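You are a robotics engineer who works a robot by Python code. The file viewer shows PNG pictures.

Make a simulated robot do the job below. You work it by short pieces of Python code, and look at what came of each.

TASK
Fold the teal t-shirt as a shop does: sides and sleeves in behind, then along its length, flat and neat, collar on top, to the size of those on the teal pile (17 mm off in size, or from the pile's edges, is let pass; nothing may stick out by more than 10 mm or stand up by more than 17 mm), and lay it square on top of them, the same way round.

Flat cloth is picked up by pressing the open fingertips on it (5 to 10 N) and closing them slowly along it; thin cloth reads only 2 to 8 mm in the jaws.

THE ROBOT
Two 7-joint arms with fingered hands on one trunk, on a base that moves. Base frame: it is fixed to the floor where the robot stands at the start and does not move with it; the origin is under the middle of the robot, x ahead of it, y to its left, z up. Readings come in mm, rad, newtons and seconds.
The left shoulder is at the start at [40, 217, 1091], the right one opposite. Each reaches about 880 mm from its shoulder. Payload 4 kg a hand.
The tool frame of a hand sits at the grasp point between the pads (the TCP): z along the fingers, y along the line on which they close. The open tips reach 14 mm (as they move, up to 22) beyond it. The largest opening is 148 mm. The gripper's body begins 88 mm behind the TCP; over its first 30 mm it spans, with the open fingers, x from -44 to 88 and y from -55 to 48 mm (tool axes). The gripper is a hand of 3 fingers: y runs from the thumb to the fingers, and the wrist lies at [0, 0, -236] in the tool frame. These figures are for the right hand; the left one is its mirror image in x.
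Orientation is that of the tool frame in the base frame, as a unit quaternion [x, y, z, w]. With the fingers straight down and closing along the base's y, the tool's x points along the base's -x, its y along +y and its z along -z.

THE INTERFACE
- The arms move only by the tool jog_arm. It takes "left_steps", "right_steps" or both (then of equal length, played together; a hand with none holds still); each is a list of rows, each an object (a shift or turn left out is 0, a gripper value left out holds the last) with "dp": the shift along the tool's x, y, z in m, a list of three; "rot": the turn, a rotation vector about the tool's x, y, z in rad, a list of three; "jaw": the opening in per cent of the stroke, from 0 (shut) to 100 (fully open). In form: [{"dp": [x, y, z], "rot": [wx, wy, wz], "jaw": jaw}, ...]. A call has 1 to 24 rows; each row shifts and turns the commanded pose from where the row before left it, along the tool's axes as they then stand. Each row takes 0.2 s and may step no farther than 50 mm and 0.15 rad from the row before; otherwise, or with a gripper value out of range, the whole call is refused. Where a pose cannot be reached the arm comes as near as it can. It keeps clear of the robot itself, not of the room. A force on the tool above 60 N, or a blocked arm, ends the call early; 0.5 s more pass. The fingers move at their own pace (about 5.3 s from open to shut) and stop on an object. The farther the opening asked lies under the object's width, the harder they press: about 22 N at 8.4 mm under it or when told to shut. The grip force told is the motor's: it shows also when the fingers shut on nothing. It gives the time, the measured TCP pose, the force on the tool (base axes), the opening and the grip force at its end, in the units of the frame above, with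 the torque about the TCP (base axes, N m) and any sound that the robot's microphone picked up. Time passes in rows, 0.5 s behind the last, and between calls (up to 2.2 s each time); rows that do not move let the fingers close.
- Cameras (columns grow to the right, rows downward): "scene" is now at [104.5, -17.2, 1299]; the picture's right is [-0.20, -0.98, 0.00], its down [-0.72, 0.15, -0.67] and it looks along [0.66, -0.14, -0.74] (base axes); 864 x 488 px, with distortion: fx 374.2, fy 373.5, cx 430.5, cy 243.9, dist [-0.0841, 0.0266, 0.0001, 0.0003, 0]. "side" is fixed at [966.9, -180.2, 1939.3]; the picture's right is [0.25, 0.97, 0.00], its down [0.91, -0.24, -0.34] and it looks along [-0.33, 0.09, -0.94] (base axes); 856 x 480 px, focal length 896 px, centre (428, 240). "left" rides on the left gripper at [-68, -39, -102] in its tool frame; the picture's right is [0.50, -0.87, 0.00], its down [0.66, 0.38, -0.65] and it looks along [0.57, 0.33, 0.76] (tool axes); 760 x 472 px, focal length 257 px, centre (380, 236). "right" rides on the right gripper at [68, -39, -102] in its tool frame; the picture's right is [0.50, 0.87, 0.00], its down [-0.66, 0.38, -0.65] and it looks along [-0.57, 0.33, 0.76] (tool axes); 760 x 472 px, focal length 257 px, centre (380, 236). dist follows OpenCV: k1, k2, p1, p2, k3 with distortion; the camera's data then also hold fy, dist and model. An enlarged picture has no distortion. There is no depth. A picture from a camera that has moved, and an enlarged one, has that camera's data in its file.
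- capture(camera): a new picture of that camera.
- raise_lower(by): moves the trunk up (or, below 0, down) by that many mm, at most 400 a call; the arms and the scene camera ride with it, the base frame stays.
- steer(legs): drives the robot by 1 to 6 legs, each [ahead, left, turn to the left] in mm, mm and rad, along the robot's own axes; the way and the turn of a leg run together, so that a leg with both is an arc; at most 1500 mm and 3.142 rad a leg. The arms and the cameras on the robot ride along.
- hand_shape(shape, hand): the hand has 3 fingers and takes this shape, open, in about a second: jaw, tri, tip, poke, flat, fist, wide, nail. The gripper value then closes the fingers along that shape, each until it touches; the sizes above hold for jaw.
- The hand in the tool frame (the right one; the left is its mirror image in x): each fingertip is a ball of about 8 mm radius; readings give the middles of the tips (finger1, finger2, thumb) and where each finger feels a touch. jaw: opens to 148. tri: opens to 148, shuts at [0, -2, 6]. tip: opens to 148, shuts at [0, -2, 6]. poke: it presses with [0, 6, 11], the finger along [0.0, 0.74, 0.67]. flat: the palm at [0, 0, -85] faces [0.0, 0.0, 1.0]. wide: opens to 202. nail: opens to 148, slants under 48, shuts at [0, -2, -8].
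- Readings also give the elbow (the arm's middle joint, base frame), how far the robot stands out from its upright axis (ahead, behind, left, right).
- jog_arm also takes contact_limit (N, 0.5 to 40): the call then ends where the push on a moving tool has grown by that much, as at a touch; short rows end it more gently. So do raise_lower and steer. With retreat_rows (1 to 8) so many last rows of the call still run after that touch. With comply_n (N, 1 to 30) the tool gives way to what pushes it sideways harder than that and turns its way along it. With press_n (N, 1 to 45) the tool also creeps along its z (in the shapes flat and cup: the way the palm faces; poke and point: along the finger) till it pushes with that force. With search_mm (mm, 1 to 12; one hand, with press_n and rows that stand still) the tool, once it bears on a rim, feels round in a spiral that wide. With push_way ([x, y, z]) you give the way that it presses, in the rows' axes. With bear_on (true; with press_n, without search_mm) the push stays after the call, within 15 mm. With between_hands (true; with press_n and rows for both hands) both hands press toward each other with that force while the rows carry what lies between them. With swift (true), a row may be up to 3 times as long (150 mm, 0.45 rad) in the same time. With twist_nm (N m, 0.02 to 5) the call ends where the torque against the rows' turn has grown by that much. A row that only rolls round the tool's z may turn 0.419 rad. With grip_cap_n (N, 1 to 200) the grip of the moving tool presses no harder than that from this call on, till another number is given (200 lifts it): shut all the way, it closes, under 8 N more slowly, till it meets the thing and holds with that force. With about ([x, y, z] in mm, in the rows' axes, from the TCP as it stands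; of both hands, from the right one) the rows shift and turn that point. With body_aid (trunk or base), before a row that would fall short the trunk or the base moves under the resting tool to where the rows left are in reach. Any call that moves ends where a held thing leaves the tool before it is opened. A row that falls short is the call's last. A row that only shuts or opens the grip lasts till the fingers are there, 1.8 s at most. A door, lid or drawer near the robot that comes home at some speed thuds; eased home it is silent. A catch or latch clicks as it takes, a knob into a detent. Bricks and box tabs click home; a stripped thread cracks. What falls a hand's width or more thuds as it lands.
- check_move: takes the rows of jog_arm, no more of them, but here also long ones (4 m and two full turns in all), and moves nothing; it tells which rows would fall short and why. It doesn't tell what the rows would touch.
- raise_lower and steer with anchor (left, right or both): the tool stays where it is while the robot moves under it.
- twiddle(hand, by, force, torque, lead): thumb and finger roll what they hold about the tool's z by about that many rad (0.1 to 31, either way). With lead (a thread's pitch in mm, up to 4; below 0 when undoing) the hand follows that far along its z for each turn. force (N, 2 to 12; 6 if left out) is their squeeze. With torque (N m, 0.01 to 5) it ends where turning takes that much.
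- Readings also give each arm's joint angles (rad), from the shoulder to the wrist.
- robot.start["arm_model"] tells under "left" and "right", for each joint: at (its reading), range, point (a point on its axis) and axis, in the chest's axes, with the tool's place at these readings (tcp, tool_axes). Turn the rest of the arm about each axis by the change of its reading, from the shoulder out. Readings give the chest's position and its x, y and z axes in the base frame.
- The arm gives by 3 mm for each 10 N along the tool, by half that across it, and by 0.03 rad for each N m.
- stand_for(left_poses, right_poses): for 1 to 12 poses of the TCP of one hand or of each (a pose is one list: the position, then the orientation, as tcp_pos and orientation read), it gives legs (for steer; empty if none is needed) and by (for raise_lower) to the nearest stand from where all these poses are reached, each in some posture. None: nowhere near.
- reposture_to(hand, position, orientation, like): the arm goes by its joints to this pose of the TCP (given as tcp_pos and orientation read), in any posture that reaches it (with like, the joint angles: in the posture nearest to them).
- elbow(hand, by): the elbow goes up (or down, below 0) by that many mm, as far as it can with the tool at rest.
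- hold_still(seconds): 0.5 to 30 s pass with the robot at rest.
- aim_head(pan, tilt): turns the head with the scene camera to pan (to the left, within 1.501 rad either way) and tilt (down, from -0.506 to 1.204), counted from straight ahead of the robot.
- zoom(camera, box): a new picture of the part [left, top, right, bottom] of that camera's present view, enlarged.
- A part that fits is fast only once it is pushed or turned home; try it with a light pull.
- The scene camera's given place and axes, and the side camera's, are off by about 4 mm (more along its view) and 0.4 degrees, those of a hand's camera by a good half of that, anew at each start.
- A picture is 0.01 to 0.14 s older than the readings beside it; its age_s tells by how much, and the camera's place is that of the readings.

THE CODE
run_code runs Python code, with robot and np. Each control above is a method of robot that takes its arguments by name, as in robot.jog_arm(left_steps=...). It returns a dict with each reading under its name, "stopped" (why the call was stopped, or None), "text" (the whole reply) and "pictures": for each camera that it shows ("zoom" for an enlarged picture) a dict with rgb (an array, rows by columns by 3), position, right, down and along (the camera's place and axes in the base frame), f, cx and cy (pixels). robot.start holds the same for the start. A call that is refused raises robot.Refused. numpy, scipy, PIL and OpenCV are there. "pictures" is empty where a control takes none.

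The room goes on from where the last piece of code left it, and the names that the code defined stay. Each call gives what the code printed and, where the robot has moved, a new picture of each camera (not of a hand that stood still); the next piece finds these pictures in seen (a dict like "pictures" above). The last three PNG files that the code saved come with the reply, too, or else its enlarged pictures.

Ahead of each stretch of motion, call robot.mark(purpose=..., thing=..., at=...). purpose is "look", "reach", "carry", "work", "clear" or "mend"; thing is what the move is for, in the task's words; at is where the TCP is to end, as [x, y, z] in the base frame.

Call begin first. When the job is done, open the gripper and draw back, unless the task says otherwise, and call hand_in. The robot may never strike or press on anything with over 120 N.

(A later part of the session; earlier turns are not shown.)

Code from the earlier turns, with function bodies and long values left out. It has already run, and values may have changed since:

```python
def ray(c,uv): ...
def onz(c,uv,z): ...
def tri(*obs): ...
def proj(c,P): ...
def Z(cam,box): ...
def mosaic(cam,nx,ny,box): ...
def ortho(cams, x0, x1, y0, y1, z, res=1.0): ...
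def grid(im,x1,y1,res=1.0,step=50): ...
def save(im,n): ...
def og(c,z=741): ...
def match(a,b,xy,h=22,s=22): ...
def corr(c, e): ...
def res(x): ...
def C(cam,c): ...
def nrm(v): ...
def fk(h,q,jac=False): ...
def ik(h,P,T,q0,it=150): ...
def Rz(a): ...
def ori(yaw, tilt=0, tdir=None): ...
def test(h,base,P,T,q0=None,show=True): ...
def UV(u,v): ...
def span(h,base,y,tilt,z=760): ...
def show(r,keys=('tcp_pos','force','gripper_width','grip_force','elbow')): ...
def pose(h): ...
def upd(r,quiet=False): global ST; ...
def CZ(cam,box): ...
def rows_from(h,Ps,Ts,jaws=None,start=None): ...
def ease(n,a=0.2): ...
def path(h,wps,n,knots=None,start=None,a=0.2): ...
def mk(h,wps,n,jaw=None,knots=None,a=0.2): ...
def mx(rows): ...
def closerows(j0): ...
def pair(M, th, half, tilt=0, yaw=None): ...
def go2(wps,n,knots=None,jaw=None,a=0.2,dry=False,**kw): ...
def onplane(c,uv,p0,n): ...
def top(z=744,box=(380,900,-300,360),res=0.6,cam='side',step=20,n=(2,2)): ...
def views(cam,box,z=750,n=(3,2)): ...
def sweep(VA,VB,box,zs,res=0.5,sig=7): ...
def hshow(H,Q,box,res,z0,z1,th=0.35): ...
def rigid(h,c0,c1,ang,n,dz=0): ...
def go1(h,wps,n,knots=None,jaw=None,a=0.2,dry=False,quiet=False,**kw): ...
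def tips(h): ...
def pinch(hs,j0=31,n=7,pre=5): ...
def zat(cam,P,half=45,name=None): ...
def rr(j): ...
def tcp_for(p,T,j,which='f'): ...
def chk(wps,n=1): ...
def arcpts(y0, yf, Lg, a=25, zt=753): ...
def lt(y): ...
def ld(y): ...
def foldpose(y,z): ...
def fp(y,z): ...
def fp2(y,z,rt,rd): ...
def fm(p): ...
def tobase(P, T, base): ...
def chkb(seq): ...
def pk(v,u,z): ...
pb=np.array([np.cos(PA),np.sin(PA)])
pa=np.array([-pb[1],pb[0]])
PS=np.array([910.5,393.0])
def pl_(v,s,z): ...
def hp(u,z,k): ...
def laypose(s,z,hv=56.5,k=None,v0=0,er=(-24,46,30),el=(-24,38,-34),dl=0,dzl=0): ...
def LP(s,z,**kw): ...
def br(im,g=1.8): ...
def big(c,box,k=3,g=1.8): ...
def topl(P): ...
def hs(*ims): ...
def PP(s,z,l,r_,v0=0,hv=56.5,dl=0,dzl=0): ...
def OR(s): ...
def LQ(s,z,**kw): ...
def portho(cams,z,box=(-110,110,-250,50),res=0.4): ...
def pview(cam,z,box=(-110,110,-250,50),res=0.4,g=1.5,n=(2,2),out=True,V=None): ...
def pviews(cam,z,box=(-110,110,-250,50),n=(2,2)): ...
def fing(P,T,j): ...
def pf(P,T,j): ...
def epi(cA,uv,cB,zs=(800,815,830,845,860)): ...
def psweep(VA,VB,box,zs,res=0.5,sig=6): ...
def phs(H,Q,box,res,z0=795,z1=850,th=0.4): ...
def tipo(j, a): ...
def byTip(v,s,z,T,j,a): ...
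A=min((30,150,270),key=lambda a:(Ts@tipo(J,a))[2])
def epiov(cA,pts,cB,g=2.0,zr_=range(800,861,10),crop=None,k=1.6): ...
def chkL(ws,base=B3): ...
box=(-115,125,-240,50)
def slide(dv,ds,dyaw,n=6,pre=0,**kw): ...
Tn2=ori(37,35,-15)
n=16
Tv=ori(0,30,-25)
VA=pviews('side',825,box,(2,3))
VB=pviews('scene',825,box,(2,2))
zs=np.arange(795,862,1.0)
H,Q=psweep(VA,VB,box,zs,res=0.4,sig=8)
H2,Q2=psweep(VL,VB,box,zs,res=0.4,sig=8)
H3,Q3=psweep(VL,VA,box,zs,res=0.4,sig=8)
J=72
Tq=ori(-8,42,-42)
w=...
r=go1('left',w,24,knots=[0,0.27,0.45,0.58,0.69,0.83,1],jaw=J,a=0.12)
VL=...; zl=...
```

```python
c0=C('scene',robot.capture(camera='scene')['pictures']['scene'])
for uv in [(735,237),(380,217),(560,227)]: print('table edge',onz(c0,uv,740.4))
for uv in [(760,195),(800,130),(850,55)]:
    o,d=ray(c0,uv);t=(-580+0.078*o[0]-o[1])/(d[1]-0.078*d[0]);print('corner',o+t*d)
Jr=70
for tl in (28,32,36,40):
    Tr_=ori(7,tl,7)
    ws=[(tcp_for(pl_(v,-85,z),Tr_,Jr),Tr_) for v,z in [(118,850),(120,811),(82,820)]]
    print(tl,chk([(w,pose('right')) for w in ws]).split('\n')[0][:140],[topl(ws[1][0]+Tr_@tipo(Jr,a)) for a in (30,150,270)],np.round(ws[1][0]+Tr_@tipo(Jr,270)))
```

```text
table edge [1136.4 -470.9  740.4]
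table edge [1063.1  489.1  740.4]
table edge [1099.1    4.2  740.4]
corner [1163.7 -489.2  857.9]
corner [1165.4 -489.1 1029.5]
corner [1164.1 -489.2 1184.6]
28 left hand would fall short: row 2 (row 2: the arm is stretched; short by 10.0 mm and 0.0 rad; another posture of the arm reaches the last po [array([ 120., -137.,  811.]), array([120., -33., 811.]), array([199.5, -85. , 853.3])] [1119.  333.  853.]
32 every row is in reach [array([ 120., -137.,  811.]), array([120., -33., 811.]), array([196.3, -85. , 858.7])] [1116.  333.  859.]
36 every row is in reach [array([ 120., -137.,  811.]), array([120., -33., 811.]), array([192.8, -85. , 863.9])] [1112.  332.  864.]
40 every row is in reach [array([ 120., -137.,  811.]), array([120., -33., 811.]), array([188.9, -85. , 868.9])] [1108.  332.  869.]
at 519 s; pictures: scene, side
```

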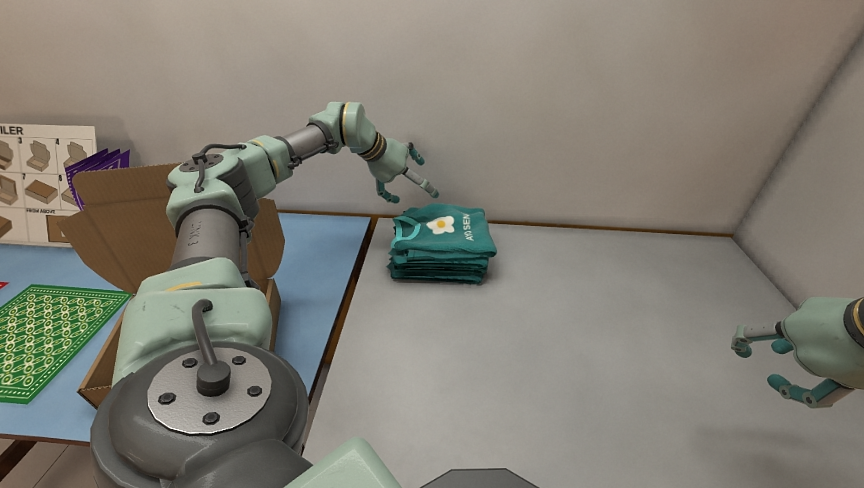

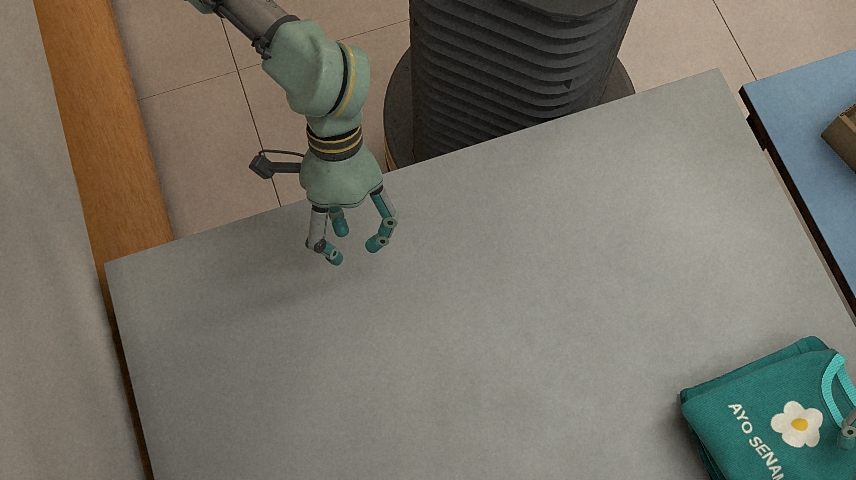

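```python
import inspect
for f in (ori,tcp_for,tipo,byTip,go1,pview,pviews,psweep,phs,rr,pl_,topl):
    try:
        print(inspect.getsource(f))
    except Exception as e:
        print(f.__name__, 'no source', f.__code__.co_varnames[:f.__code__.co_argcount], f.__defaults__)
print(pose('left'))
a=pview('scene',820,box=box); b=pview('side',820,box=box)
print(type(a))
```

```text
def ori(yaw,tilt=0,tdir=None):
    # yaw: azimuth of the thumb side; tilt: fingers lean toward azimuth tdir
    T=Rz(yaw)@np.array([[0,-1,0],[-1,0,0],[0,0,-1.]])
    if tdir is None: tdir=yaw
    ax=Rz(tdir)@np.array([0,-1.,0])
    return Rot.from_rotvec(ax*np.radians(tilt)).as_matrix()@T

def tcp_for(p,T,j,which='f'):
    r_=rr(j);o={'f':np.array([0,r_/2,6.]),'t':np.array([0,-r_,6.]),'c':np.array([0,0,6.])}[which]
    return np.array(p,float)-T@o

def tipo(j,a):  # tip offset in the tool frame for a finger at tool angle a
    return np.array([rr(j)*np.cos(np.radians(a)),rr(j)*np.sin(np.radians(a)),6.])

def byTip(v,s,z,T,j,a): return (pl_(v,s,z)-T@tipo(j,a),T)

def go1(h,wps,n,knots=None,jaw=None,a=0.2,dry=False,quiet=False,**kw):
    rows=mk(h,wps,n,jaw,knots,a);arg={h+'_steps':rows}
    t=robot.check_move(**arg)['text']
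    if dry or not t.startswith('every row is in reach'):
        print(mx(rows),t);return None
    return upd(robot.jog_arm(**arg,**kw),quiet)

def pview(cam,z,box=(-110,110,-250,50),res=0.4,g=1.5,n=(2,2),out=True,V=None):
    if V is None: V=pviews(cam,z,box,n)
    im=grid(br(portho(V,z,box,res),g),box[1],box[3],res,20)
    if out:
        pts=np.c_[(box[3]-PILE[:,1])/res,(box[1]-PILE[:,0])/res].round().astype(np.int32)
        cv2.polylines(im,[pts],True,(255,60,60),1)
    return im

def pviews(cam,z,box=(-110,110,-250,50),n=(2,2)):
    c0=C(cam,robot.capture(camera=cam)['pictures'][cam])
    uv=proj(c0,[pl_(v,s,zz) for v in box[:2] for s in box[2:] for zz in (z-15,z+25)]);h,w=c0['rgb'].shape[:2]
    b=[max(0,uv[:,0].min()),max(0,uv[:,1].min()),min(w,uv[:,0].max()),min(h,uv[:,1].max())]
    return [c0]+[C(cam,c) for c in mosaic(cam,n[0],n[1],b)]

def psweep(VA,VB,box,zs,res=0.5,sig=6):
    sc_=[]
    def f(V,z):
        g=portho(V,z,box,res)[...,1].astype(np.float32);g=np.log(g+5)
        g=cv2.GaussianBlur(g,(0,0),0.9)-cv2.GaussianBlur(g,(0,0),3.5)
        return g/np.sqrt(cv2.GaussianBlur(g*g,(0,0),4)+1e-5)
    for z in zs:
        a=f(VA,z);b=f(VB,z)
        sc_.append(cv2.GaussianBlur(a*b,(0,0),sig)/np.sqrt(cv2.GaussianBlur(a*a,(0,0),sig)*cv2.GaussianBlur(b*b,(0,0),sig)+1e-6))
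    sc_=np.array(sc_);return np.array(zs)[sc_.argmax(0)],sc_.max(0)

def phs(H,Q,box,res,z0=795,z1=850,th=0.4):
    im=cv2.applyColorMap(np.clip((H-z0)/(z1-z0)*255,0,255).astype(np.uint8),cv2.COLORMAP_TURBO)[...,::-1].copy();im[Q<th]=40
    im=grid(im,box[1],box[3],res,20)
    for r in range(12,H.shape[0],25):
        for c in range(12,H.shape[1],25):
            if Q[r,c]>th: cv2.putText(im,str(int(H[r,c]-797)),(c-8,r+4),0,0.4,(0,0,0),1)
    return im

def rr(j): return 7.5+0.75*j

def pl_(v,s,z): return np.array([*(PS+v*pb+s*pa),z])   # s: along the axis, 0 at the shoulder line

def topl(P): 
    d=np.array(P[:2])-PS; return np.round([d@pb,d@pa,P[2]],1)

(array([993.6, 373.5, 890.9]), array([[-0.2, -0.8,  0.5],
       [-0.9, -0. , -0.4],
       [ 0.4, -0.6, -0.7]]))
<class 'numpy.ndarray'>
at 519 s; pictures: 1620_zoom.png, 1621_zoom.png, 1622_zoom.png
```

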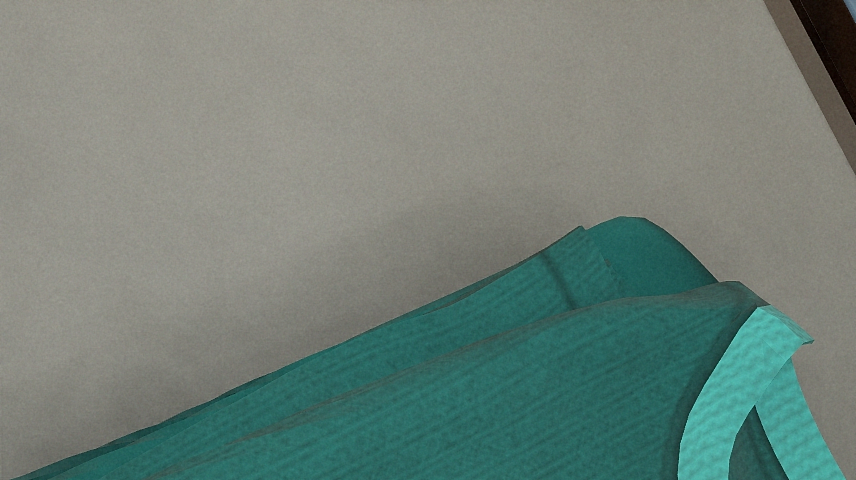

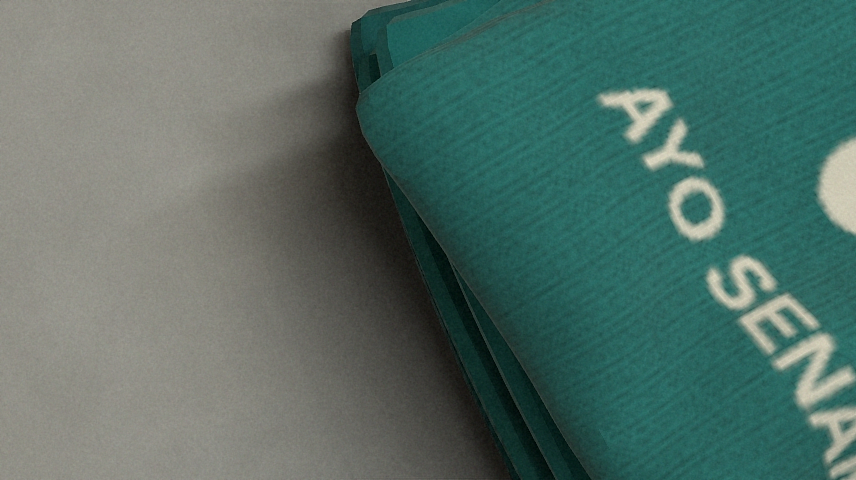

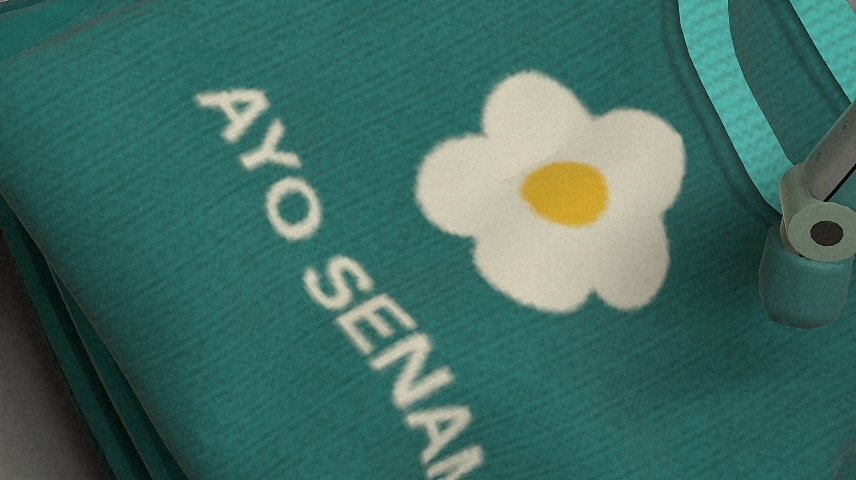

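```python
save(np.hstack([a,b]),'ab.png')
print(PS,pa,pb)
sc=robot.capture(camera='scene')['pictures']['scene']['rgb']; sd=robot.capture(camera='side')['pictures']['side']['rgb']; lf=robot.capture(camera='left')['pictures']['left']['rgb']
save(np.vstack([sc[:480,:856],sd]),'cams.png'); save(br(lf,1.3),'lf.png')
```

```text
[910.5 393. ] [-0.1  1. ] [1.  0.1]
at 519 s; pictures: ab.png, cams.png, lf.png
```

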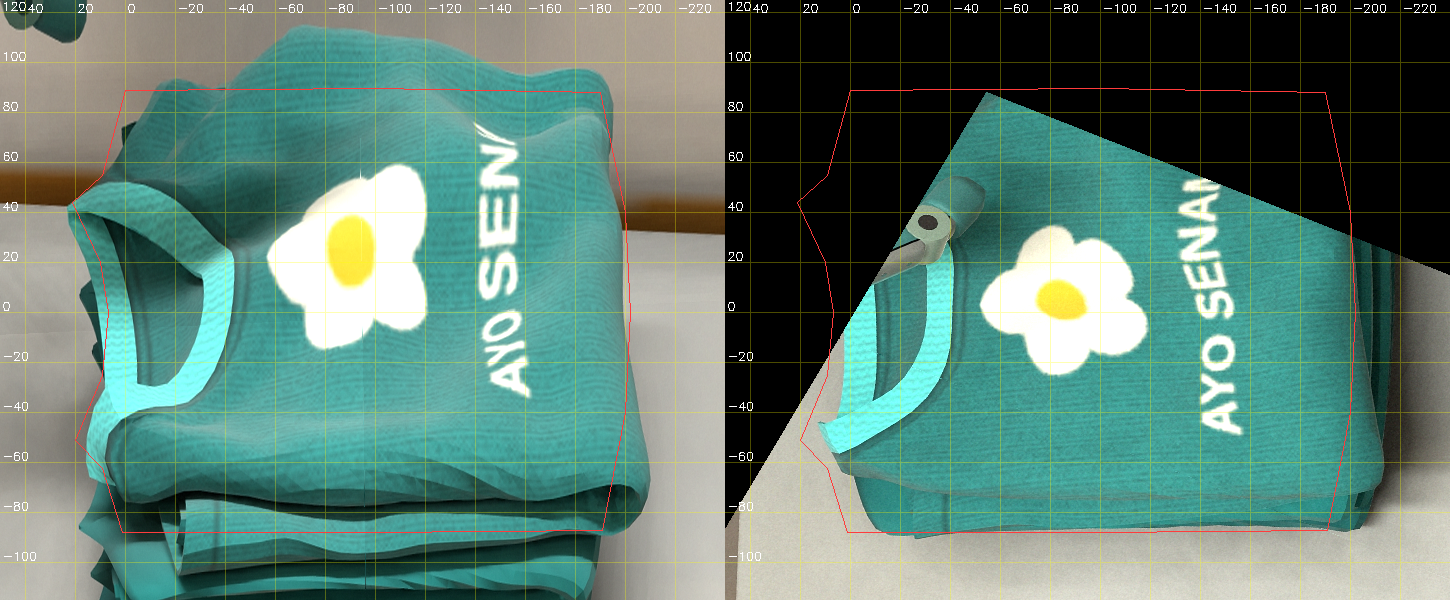

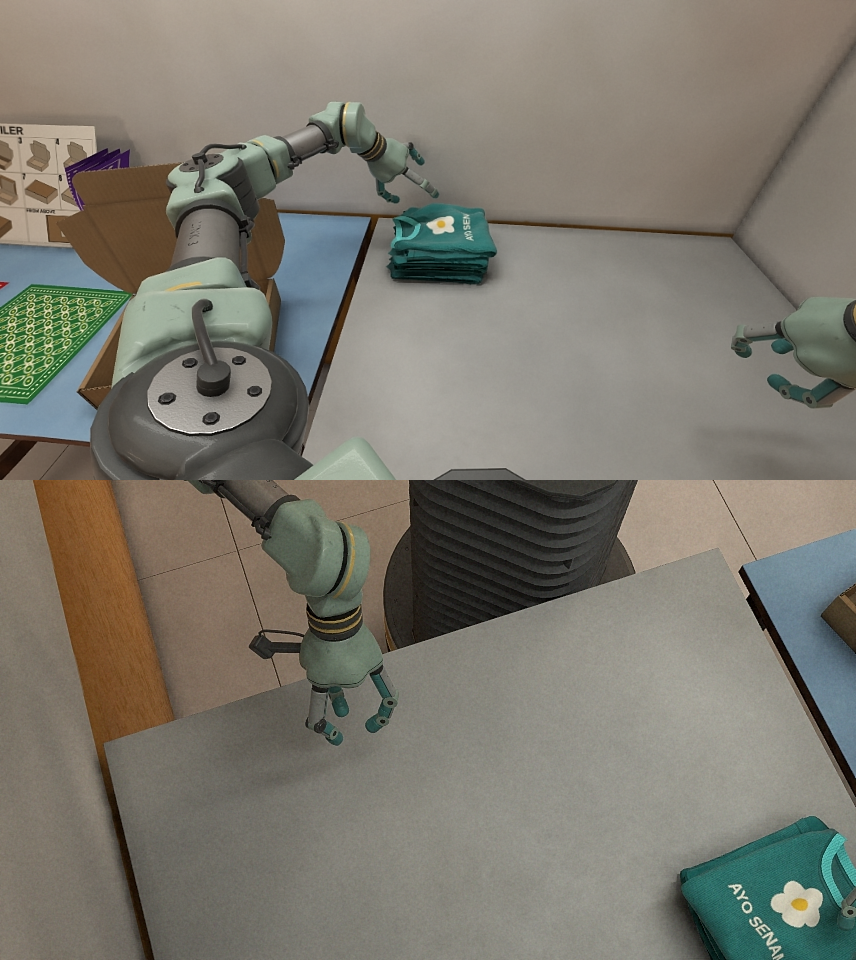

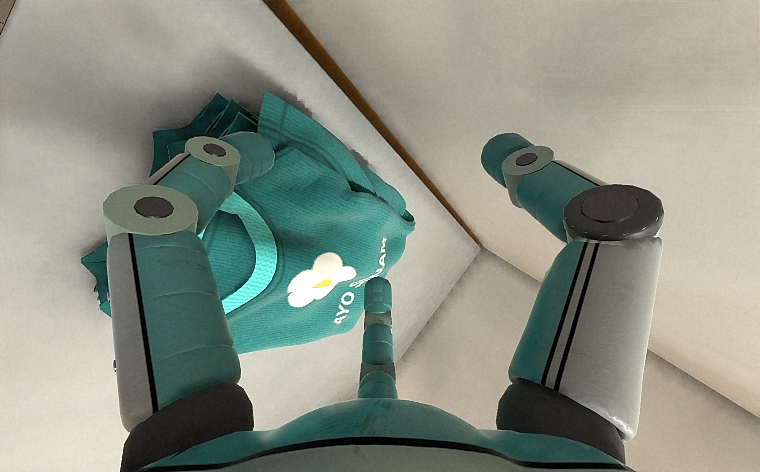

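```python
z1=robot.zoom(camera='left',box=[190,70,450,330])['pictures']['zoom']['rgb']
z2=robot.zoom(camera='scene',box=[375,190,510,295])['pictures']['zoom']['rgb']
save(br(z1,1.3),'z1.png'); save(br(z2,1.6),'z2.png')
c=pview('left',815,box=box); save(c,'z3.png')
```

```text
at 519 s; pictures: z1.png, z2.png, z3.png
```

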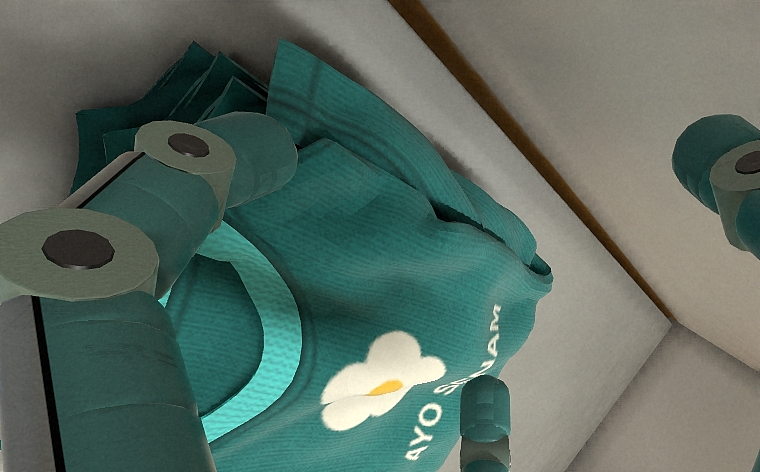

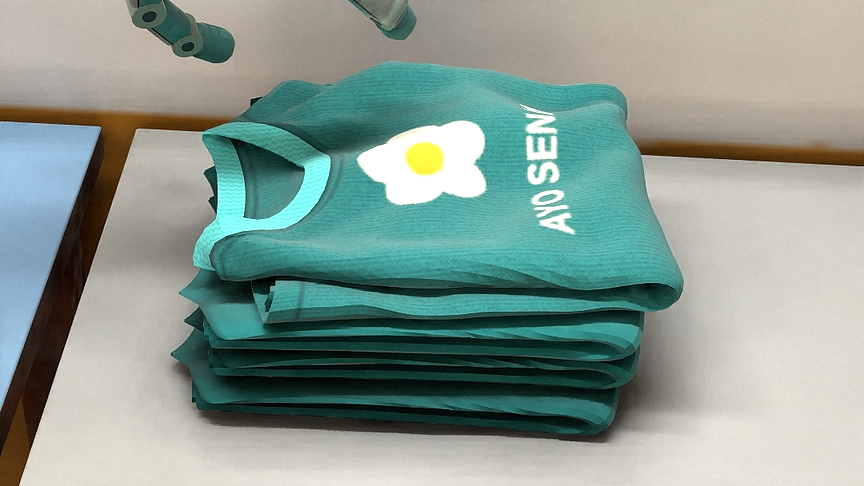

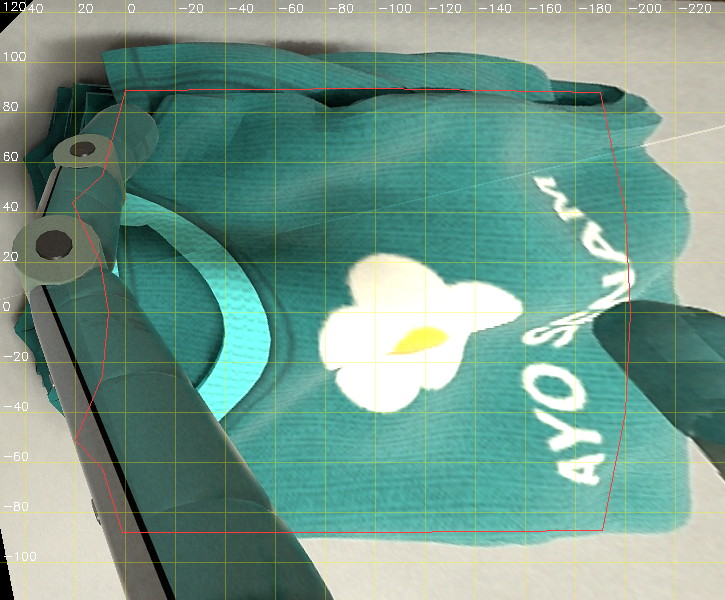

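```python
print([topl(t) for t in tips('left').values()] if isinstance(tips('left'),dict) else [topl(t) for t in tips('left')])
VA=pviews('scene',825,box); VB=pviews('side',825,box); VL=pviews('left',825,box)
zs=np.arange(798,856,1.0)
H1,Q1=psweep(VA,VB,box,zs,res=0.4,sig=8); H2,Q2=psweep(VA,VL,box,zs,res=0.4,sig=8)
save(np.hstack([phs(H1,Q1,box,0.4),phs(H2,Q2,box,0.4)]),'h.png')
```

```text
[array([ 76.8,  16.1, 850.1]), array([ 38.1, -74.3, 889.2]), array([133.7, -38.6, 919.8])]
at 519 s; pictures: h.png
```

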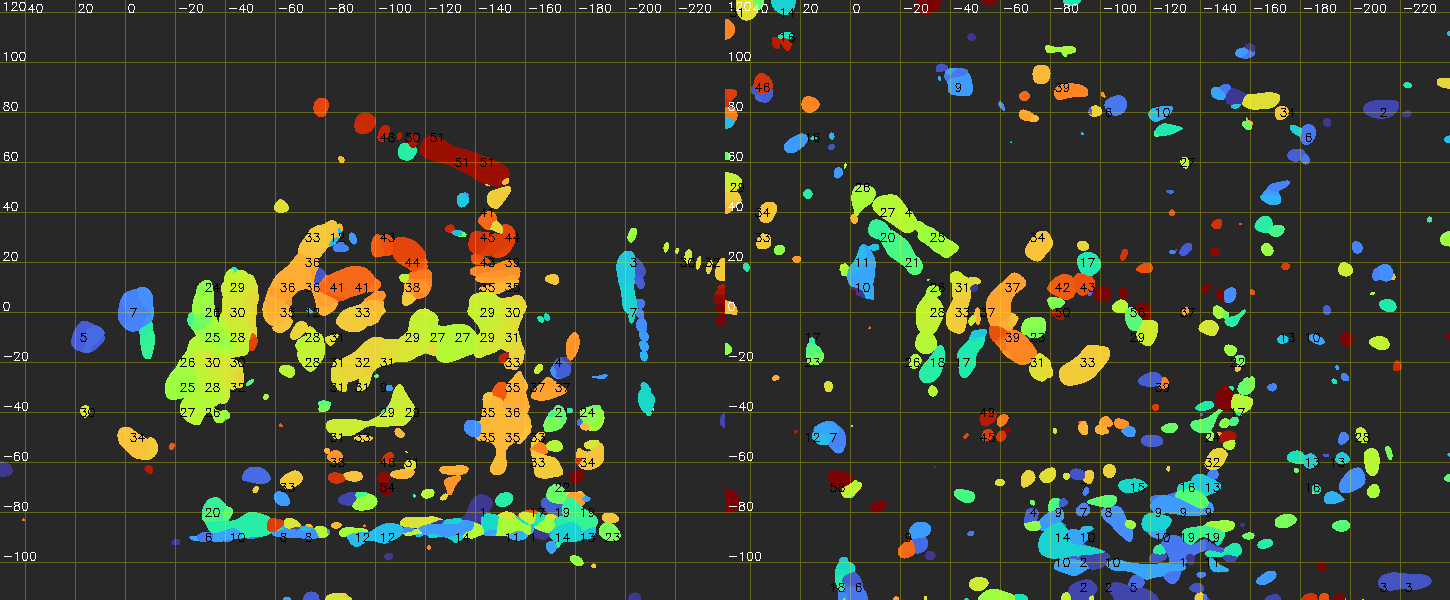

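```python
Tv=ori(7,0)
Ph=pl_(-3,-112,872)
pp,tt=path('left',[(Ph,Tv)],10,None,a=0.2)
for p,t in zip(pp,tt):
    print([topl(p+t@tipo(76,a)).tolist() for a in (30,150,270)])
robot.mark(purpose='reach',thing='teal t-shirt',at=pl_(-3,-112,827).tolist())
r=go1('left',[(Ph,Tv)],10,jaw=list(np.linspace(73,80,10)))
VL=pviews('left',828,box)
save(pview('left',828,box=box,V=VL),'l.png')
H2,Q2=psweep(VA,VL,box,zs,res=0.4,sig=8); H3,Q3=psweep(VB,VL,box,zs,res=0.4,sig=8)
save(np.hstack([phs(H2,Q2,box,0.4),phs(H3,Q3,box,0.4)]),'h.png')
```

```text
[[33.0, -81.6, 888.5], [70.1, 15.8, 848.2], [133.1, -42.9, 919.5]]
[[25.6, -91.1, 886.5], [58.0, 9.1, 849.2], [126.4, -51.2, 913.8]]
[[17.3, -101.9, 884.1], [44.4, 1.2, 850.7], [118.4, -60.5, 907.3]]
[[8.9, -112.6, 881.6], [31.0, -7.0, 852.5], [110.2, -69.4, 900.6]]
[[0.6, -123.2, 878.9], [17.8, -15.6, 854.6], [101.6, -78.0, 894.0]]
[[-7.8, -133.8, 876.1], [4.9, -24.5, 856.9], [92.8, -86.4, 887.3]]
[[-16.1, -144.3, 873.2], [-7.7, -33.8, 859.5], [83.6, -94.5, 880.7]]
[[-24.5, -154.7, 870.1], [-20.0, -43.4, 862.3], [74.1, -102.4, 874.2]]
[[-31.9, -163.8, 867.3], [-30.6, -52.1, 864.8], [65.5, -109.0, 868.5]]
[[-35.2, -167.9, 866.0], [-35.2, -56.1, 866.0], [61.5, -112.0, 866.0]]
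t 521.6 stopped None
  left tcp_pos=[921.5, 281.3, 872.0] force=[0.6, 0.3, 0.9] gripper_width=117.8 grip_force=0.1 elbow=[669.1, 414.0, 1099.0] q [1.59, 0.92, -1.53, 0.82, -2.25, 1.97, 0.06]
  right tcp_pos=[583.4, -177.7, 915.1] force=[0.0, -1.5, -1.6] gripper_width=36.3 grip_force=0.1 elbow=[227.0, -279.0, 1135.0] q [1.7, 0.39, -1.63, 1.63, -2.18, 1.45, 1.04]
  base [136.4, 219.5, -0.697] chest [142.5, 217.3, 1092.5] out [650.0, 280.0, 650.0, 390.0]
at 522 s; pictures: scene, left, side, l.png, h.png
```

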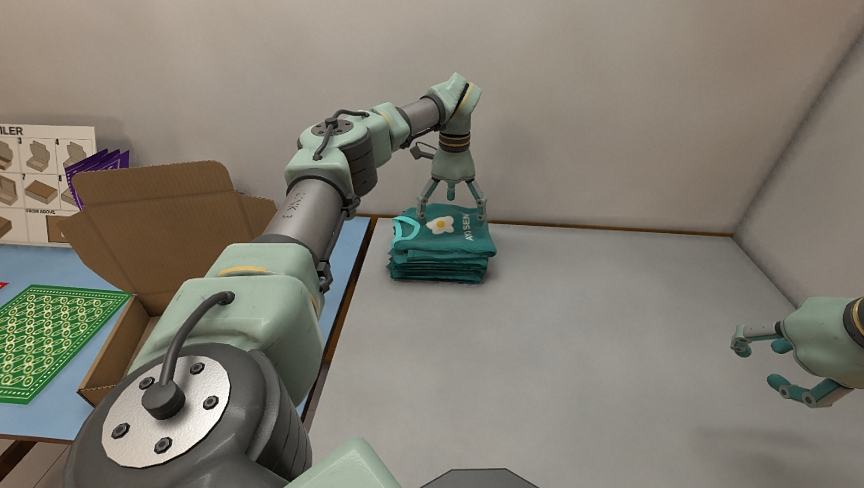

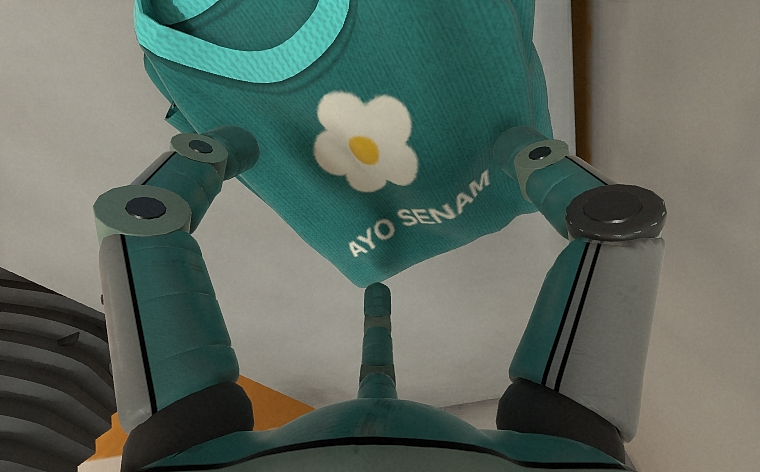

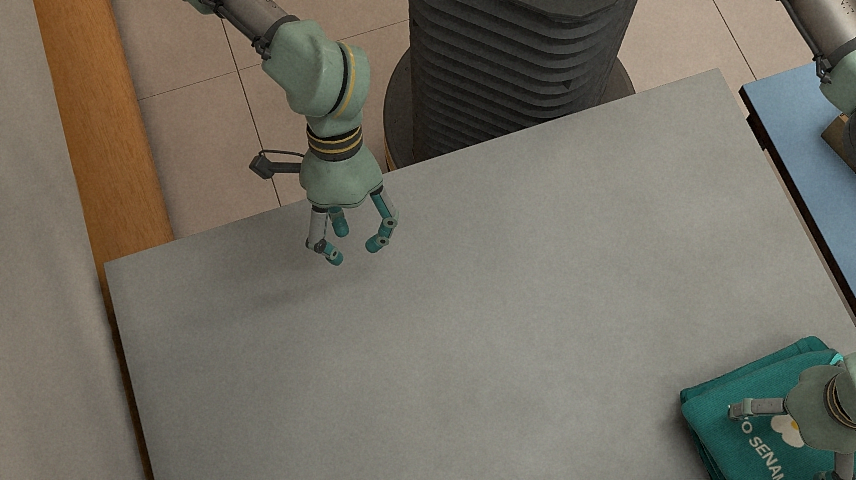

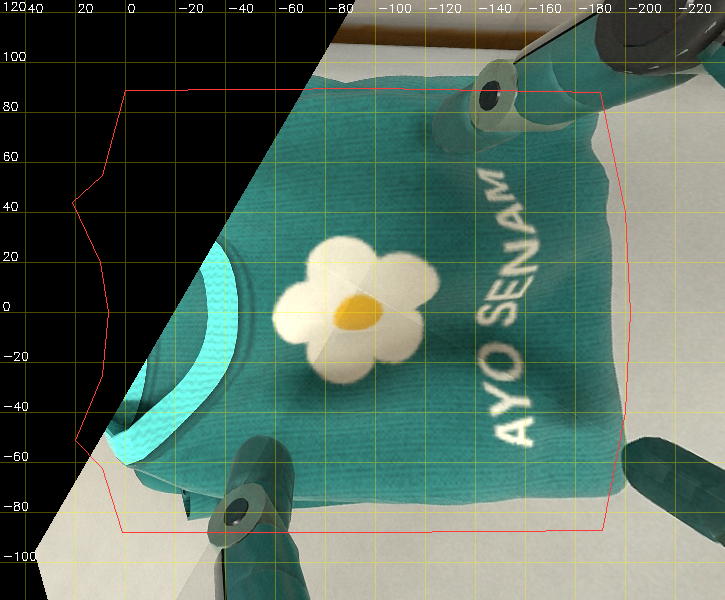

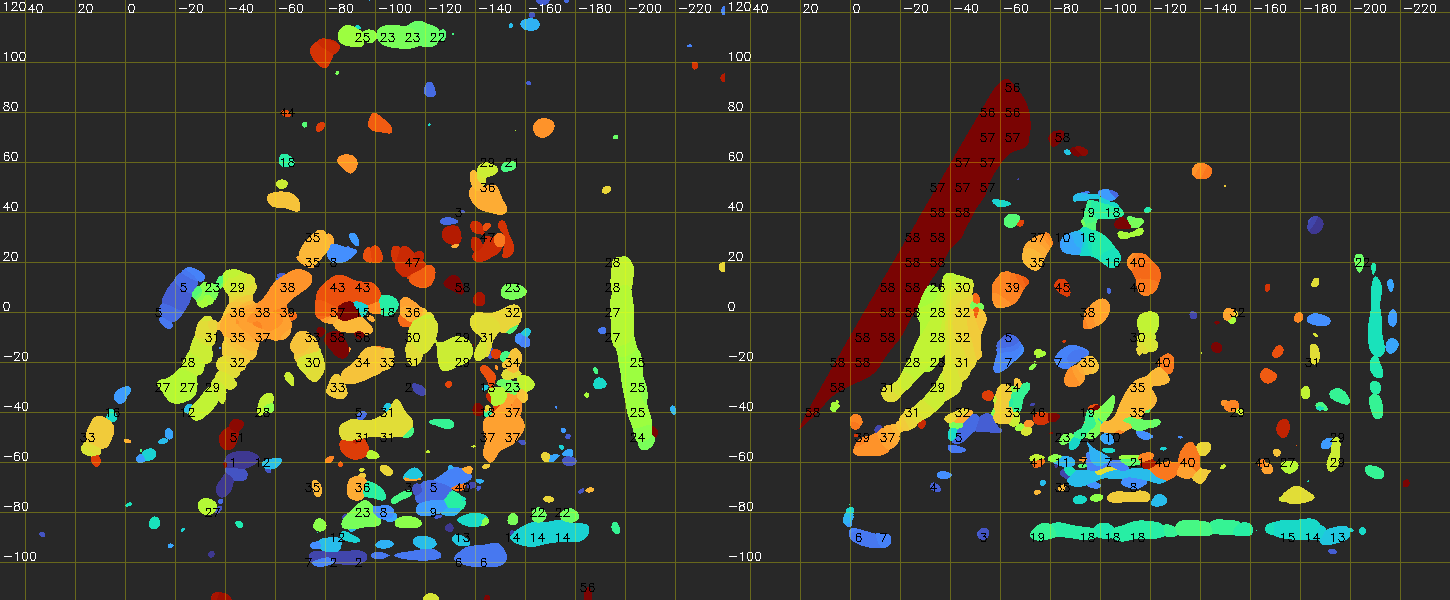

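```python
robot.mark(purpose='work',thing='teal t-shirt',at=pl_(-3,-112,826).tolist())
Ps=[pl_(-3,-112,z) for z in (862,850,840,832,827,826)]+[pl_(-3,-112,826)]*8
js=[80]*6+[83.5,87,90.5,94,97,100,100,100]
rows=rows_from('left',Ps,[Tv]*14,js)
print(robot.check_move(left_steps=rows)['text'][:60])
r=upd(robot.jog_arm(left_steps=rows))
print([topl(t) for t in tips('left')], {k:v for k,v in r.items() if 'touch' in k and 'left' in k})
VA=pviews('scene',825,box); VB=pviews('side',825,box); VL=pviews('left',825,box)
save(np.hstack([pview('scene',825,box=box,V=VA),pview('left',825,box=box,V=VL)]),'l.png')
z2=robot.zoom(camera='scene',box=[375,190,510,295])['pictures']['zoom']['rgb'];save(br(z2,1.6),'z2.png')
H1,Q1=psweep(VA,VB,box,zs,res=0.4,sig=8); H2,Q2=psweep(VA,VL,box,zs,res=0.4,sig=8)
save(np.hstack([phs(H1,Q1,box,0.4),phs(H2,Q2,box,0.4)]),'h.png')
```

```text
every row is in reach
left fingertips at the last pose, as n
t 525.5 stopped None
  left tcp_pos=[920.5, 281.6, 827.0] force=[-0.1, 0.4, 3.0] gripper_width=147.6 grip_force=0.0 elbow=[668.0, 414.0, 1075.0] q [1.48, 0.92, -1.49, 0.82, -2.21, 1.87, 0.12]
  right tcp_pos=[583.2, -177.7, 915.2] force=[0.0, -1.2, -1.6] gripper_width=36.3 grip_force=0.0 elbow=[227.0, -279.0, 1135.0] q [1.7, 0.39, -1.63, 1.63, -2.18, 1.45, 1.04]
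  base [136.4, 219.5, -0.697] chest [142.1, 217.4, 1092.6] out [650.0, 280.0, 650.0, 390.0]
[array([-45. , -40.3, 820.8]), array([ -44.2, -184.2,  821.3]), array([  78.7, -111.7,  821. ])] {}
at 526 s; pictures: scene, left, side, l.png, z2.png, h.png
```

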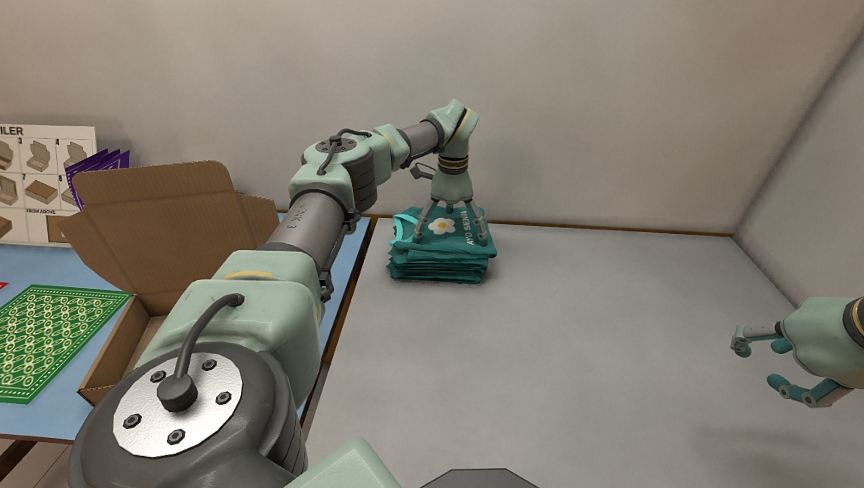

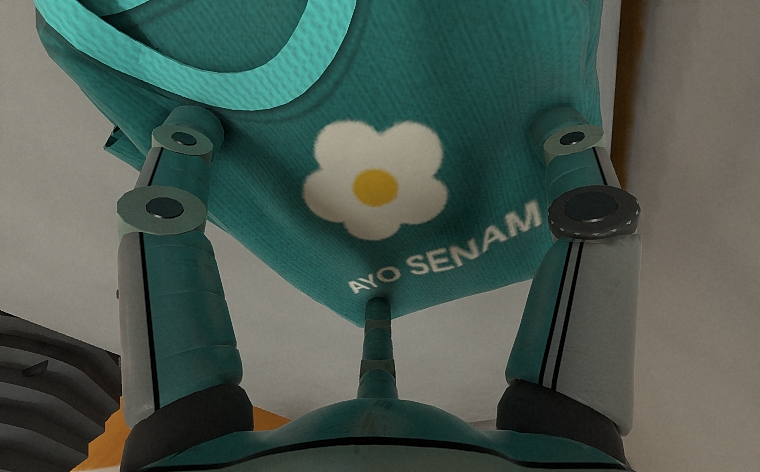

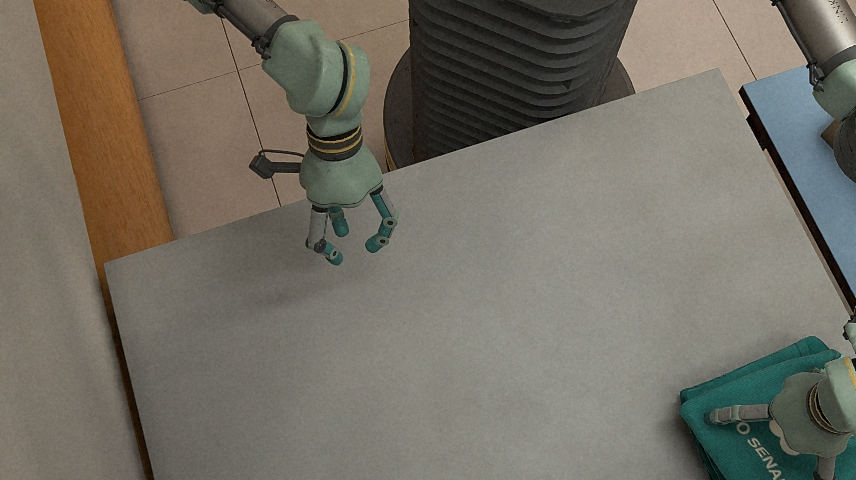

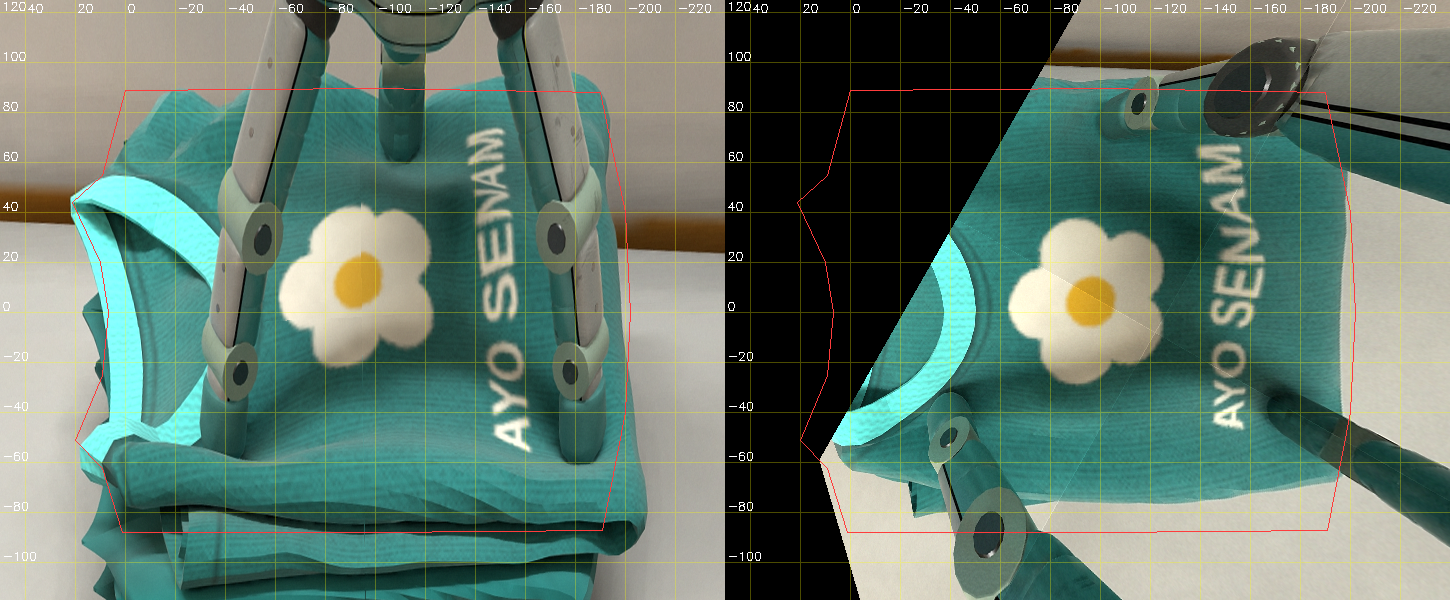

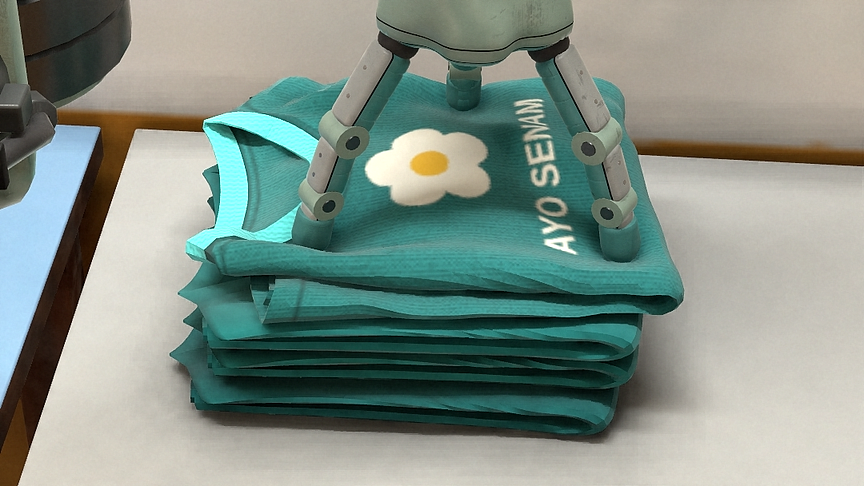

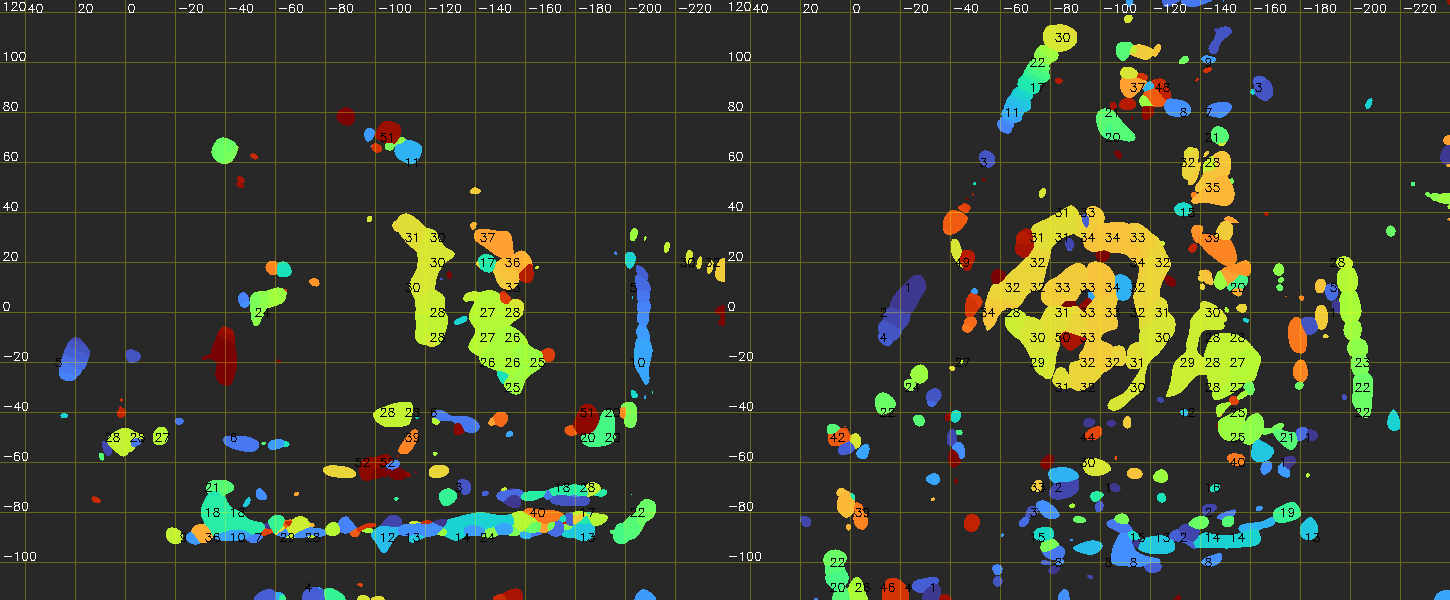

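```python
robot.mark(purpose='clear',thing='teal t-shirt',at=pl_(-3,-100,880).tolist())
Ps=[pl_(-3,-112,832),pl_(-3,-112,841),pl_(-3,-110,855),pl_(-3,-105,870),pl_(-3,-100,880)]
r=upd(robot.jog_arm(left_steps=rows_from('left',Ps,[Tv]*5)))
VA=pviews('scene',825,box); VB=pviews('side',825,box); VL=pviews('left',825,box)
save(np.hstack([pview('side',820,box=box,V=VB),pview('left',825,box=box,V=VL)]),'l.png')
z2=robot.zoom(camera='scene',box=[375,190,510,295])['pictures']['zoom']['rgb'];save(br(z2,1.6),'z2.png')
H1,Q1=psweep(VA,VB,box,zs,res=0.4,sig=8); H2,Q2=psweep(VA,VL,box,zs,res=0.4,sig=8)
save(np.hstack([phs(H1,Q1,box,0.4),phs(H2,Q2,box,0.4)]),'h.png')
```

```text
t 527.3 stopped None
  left tcp_pos=[919.8, 293.3, 879.2] force=[0.3, 0.0, 0.7] gripper_width=147.2 grip_force=0.1 elbow=[667.0, 423.0, 1104.0] q [1.61, 0.94, -1.55, 0.84, -2.25, 1.99, 0.06]
  right tcp_pos=[583.4, -177.6, 915.2] force=[-0.1, -1.3, -1.6] gripper_width=36.3 grip_force=0.0 elbow=[227.0, -279.0, 1135.0] q [1.7, 0.39, -1.63, 1.63, -2.18, 1.45, 1.04]
  base [136.4, 219.5, -0.697] chest [142.4, 217.6, 1092.5] out [650.0, 280.0, 660.0, 390.0]
at 527 s; pictures: scene, left, side, l.png, z2.png, h.png
```

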